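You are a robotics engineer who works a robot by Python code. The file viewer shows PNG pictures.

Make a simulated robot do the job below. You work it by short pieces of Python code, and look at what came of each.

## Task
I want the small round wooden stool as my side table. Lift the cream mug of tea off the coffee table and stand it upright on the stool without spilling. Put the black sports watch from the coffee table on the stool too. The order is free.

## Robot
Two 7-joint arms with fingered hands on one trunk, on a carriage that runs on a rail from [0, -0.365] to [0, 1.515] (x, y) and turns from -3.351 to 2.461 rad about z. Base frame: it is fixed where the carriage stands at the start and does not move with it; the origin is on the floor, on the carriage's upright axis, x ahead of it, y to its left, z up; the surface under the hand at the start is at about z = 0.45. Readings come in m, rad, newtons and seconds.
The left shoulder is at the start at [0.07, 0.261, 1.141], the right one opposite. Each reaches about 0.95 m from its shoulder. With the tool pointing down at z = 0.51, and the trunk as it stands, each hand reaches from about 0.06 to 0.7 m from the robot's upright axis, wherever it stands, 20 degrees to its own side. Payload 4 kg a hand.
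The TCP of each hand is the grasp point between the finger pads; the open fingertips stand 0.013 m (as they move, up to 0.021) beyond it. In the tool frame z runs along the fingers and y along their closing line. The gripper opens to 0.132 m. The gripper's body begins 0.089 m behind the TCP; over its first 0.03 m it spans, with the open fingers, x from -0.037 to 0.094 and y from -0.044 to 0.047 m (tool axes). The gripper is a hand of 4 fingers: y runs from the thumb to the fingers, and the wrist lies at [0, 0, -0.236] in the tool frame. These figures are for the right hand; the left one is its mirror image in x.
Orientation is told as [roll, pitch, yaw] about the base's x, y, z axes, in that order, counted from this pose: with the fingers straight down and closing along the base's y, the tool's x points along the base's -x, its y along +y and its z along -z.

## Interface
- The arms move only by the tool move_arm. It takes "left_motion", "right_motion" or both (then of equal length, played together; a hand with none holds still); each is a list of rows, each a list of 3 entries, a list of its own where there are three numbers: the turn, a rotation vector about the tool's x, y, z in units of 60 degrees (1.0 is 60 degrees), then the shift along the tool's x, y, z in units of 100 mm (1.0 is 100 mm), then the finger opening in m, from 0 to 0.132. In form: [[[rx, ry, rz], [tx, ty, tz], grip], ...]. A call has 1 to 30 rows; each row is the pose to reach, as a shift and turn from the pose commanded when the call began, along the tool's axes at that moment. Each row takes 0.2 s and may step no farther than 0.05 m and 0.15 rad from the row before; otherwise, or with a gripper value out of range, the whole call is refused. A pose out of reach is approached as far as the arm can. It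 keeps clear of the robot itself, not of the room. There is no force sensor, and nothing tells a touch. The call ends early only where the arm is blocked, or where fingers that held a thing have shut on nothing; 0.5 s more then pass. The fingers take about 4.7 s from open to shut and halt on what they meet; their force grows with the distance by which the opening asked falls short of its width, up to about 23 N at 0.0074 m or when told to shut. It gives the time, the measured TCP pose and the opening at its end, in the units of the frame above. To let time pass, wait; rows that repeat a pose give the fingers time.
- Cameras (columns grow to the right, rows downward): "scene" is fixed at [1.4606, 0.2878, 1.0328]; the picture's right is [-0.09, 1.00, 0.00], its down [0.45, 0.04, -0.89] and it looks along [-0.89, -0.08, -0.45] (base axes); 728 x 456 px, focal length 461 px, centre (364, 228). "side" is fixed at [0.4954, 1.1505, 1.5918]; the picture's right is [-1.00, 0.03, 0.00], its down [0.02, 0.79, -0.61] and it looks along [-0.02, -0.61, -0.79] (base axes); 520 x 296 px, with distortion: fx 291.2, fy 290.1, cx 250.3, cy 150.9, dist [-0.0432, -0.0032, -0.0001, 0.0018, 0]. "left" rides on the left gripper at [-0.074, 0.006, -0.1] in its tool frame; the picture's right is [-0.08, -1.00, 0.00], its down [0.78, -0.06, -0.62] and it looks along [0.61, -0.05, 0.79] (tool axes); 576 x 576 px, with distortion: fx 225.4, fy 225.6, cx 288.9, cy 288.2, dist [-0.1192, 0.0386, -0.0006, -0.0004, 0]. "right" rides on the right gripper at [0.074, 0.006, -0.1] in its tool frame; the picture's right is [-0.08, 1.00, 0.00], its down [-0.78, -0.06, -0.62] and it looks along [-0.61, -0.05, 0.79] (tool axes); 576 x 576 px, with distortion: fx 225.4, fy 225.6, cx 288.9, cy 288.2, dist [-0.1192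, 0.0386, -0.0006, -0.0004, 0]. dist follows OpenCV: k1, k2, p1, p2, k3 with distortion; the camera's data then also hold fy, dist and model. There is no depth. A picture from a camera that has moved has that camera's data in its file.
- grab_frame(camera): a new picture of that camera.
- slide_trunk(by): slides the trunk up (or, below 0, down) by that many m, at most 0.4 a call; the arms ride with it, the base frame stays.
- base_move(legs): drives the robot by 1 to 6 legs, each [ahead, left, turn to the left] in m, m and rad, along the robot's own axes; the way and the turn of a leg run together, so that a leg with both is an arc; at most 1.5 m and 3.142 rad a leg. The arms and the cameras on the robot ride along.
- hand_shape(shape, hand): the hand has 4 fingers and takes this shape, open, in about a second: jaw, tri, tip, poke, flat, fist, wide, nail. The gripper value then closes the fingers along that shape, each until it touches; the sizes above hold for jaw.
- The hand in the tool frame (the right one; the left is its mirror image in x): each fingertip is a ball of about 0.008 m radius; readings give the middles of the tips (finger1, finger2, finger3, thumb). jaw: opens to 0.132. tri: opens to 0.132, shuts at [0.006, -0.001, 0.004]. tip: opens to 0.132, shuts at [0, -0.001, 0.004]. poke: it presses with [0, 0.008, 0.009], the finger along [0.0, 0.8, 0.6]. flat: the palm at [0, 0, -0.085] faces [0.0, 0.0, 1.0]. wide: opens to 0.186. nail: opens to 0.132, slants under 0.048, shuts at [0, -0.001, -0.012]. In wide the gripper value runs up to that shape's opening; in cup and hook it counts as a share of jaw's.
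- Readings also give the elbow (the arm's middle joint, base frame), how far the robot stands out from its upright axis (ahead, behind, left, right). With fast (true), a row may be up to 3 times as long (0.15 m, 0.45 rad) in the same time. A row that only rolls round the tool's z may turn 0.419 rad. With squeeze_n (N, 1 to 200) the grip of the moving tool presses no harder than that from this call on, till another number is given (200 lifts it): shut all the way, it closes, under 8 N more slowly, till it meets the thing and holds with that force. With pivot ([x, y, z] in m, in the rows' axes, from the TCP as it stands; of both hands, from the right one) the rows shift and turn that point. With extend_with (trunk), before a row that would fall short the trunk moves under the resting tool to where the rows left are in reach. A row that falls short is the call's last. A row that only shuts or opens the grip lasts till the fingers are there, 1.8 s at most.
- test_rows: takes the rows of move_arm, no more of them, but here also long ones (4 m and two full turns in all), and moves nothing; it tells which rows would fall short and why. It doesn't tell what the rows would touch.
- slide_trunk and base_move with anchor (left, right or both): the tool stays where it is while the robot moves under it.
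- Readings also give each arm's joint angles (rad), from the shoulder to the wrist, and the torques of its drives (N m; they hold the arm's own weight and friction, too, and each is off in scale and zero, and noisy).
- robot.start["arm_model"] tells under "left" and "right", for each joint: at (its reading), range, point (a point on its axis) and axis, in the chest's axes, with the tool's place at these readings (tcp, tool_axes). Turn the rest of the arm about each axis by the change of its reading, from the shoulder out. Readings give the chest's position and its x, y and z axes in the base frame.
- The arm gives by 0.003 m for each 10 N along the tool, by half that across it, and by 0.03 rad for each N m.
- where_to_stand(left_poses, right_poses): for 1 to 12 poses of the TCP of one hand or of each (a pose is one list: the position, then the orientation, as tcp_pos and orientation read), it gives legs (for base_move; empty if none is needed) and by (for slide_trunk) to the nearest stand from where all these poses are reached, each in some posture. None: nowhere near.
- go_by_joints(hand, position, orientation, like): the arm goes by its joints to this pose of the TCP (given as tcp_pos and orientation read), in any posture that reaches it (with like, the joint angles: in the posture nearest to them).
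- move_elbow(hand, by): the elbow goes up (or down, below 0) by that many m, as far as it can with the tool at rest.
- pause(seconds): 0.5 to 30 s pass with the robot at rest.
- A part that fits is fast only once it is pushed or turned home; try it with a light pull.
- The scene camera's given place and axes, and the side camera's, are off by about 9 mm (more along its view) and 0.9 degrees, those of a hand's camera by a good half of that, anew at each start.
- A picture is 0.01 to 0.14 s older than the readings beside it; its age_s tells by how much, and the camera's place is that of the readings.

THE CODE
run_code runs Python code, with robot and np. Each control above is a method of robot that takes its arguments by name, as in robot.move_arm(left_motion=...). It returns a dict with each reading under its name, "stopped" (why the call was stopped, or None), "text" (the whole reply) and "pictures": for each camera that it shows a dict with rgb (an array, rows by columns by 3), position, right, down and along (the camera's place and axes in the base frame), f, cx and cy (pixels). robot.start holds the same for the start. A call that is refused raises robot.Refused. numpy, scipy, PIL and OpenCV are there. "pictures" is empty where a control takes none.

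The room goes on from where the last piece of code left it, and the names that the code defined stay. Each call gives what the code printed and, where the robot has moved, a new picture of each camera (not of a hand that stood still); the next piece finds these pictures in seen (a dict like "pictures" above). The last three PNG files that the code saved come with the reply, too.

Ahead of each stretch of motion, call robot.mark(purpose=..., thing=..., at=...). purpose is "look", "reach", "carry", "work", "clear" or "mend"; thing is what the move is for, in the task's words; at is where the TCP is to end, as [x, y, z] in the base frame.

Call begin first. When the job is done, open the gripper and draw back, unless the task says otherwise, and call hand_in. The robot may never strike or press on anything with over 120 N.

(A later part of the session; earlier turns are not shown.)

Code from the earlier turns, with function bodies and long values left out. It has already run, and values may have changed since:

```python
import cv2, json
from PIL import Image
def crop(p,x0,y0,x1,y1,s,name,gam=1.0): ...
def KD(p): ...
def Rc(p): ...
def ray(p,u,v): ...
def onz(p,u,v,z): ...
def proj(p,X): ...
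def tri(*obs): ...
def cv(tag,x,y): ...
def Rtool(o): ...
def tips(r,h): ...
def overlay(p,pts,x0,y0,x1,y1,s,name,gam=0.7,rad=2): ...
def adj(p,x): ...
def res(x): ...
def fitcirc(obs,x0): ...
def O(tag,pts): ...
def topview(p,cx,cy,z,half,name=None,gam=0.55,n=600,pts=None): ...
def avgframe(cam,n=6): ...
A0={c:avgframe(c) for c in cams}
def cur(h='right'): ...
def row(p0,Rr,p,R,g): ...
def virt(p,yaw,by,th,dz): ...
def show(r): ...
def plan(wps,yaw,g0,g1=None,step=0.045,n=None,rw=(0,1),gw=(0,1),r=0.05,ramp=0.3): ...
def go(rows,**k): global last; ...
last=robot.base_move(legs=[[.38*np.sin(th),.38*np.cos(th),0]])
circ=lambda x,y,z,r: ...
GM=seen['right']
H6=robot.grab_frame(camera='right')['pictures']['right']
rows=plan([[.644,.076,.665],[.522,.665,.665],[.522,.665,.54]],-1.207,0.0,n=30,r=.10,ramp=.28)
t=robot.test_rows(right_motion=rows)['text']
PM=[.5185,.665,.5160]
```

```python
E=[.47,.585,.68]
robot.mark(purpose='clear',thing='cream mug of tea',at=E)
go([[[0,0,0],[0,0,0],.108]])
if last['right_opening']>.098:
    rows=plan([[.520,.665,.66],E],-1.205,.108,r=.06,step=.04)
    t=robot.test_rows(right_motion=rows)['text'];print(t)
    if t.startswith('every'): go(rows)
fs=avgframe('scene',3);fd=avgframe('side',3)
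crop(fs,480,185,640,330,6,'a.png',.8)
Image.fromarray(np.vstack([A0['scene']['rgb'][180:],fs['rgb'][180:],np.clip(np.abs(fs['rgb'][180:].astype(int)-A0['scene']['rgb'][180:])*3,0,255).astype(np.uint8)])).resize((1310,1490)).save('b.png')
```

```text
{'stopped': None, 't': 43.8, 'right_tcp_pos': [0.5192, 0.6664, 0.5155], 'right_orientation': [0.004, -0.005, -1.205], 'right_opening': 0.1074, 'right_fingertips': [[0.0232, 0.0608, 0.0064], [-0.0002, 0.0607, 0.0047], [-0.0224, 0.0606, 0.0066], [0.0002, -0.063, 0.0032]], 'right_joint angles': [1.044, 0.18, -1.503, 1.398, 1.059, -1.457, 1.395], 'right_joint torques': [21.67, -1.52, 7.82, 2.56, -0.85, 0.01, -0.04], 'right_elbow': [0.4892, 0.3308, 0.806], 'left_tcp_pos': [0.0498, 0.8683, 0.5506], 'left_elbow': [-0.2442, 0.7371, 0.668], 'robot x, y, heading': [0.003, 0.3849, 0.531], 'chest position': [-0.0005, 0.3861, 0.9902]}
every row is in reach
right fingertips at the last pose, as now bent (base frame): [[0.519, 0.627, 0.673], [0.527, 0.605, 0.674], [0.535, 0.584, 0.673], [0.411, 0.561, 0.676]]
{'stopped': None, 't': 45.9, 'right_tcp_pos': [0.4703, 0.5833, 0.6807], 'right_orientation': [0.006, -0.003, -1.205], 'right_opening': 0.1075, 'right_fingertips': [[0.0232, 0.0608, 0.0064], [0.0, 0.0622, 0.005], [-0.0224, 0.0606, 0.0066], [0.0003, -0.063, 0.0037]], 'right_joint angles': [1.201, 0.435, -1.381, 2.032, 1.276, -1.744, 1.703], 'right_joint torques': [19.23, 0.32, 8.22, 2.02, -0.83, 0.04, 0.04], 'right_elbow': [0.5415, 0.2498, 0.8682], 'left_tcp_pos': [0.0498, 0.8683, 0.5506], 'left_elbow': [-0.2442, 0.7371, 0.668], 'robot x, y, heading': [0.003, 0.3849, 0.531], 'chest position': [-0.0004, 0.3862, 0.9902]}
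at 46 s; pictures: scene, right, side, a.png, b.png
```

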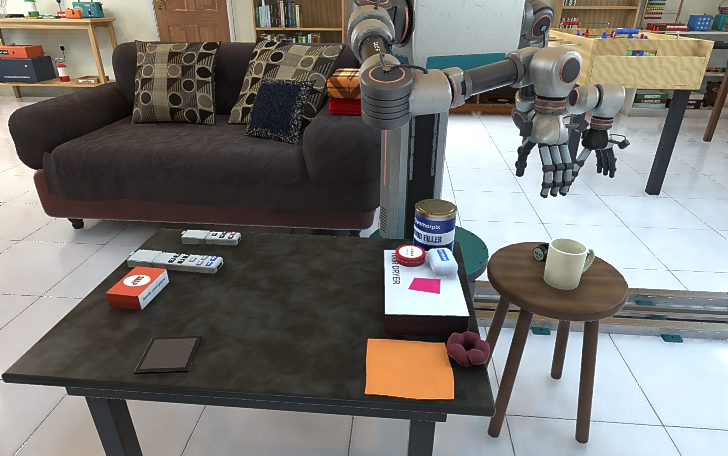

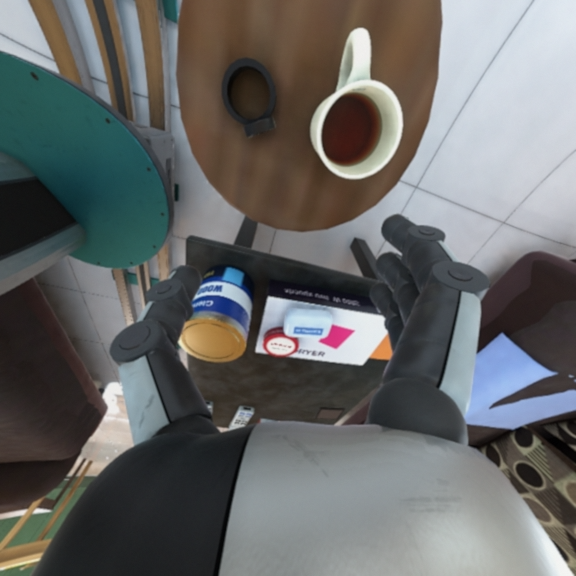

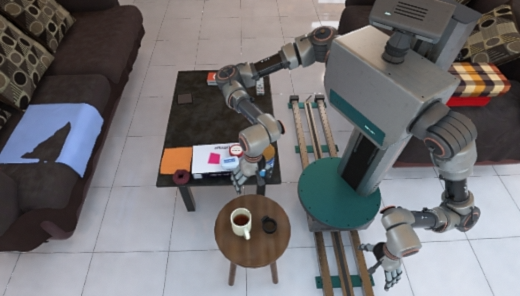

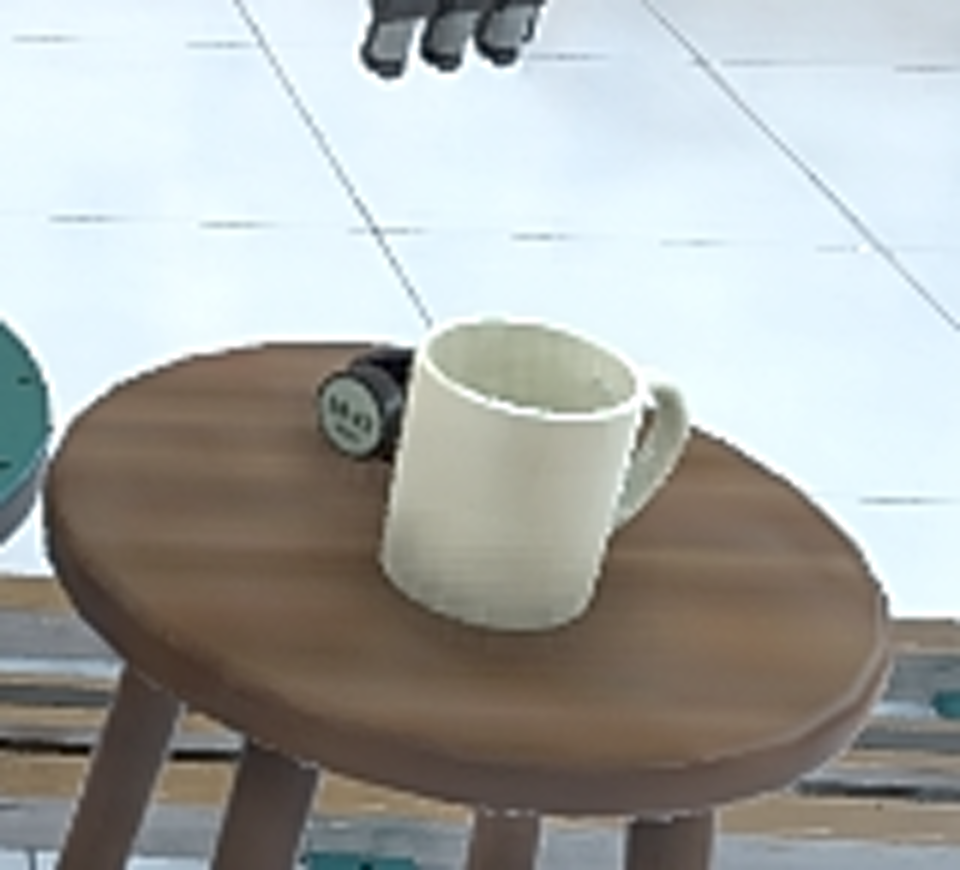

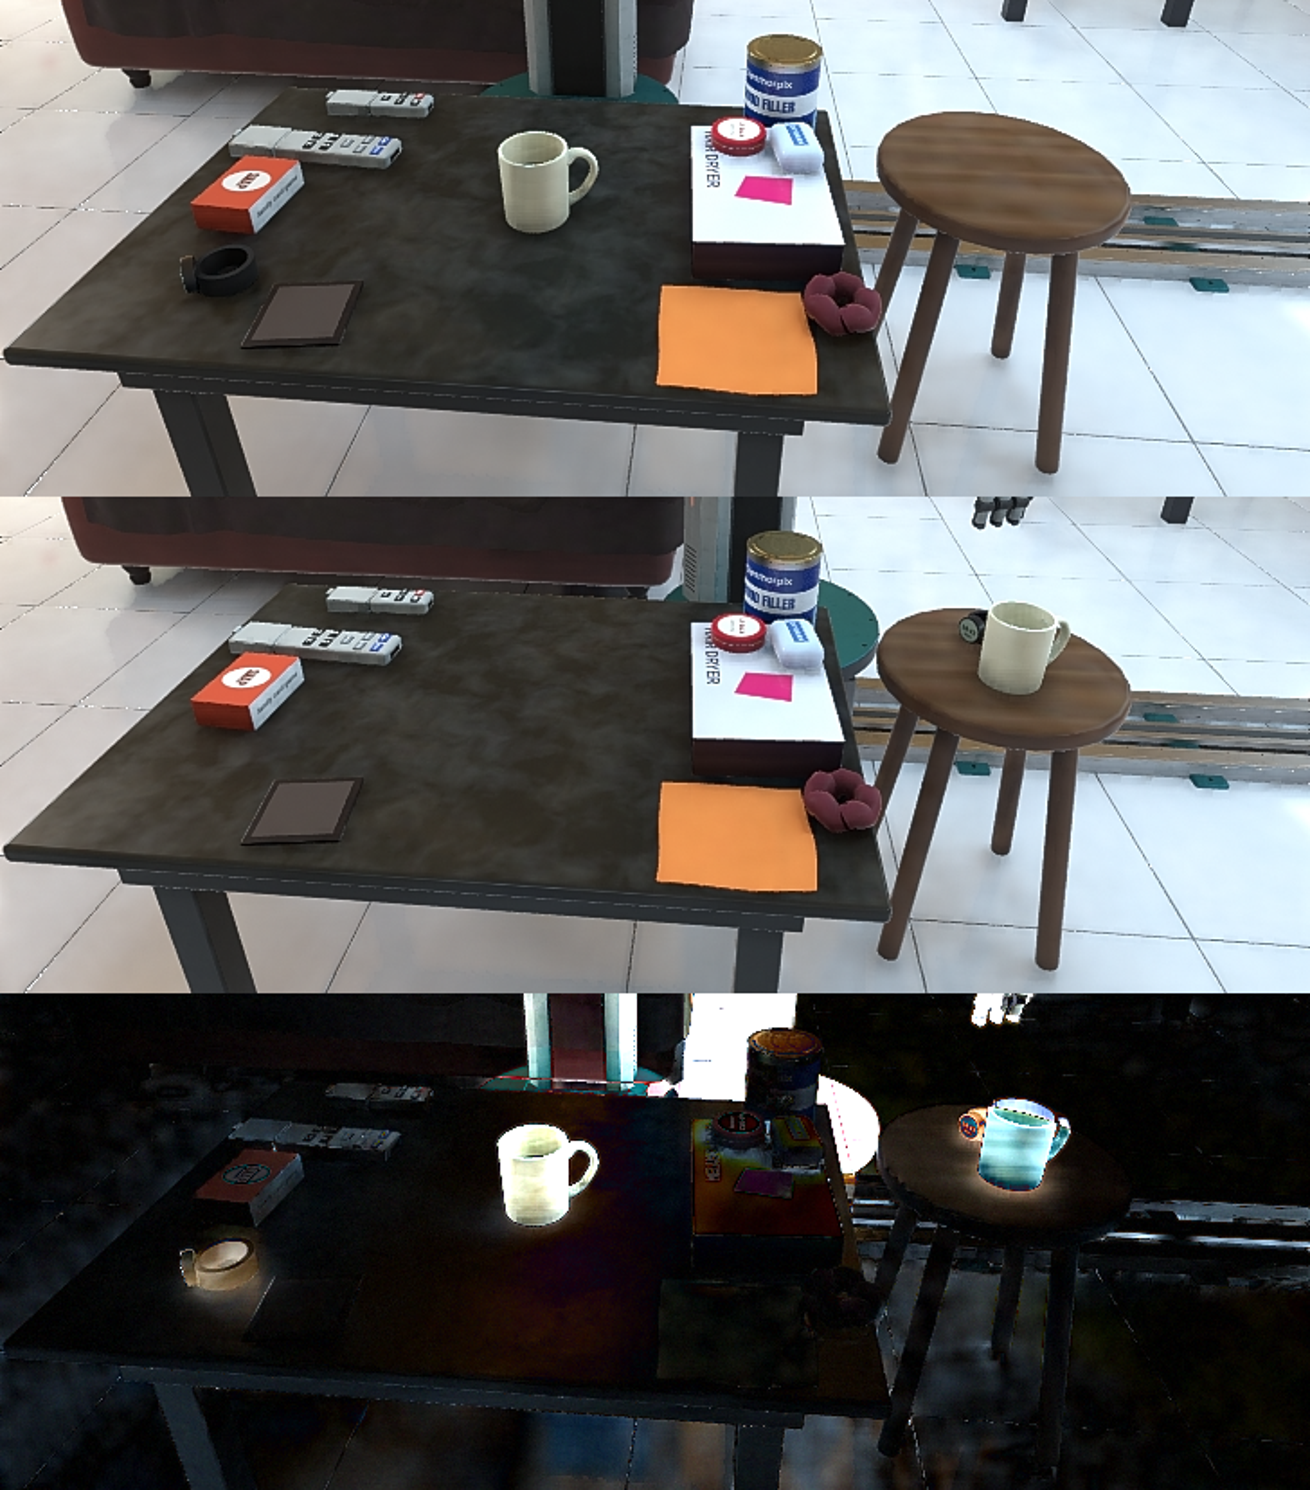

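Request:
hand_in()

```text
Handed in.
```

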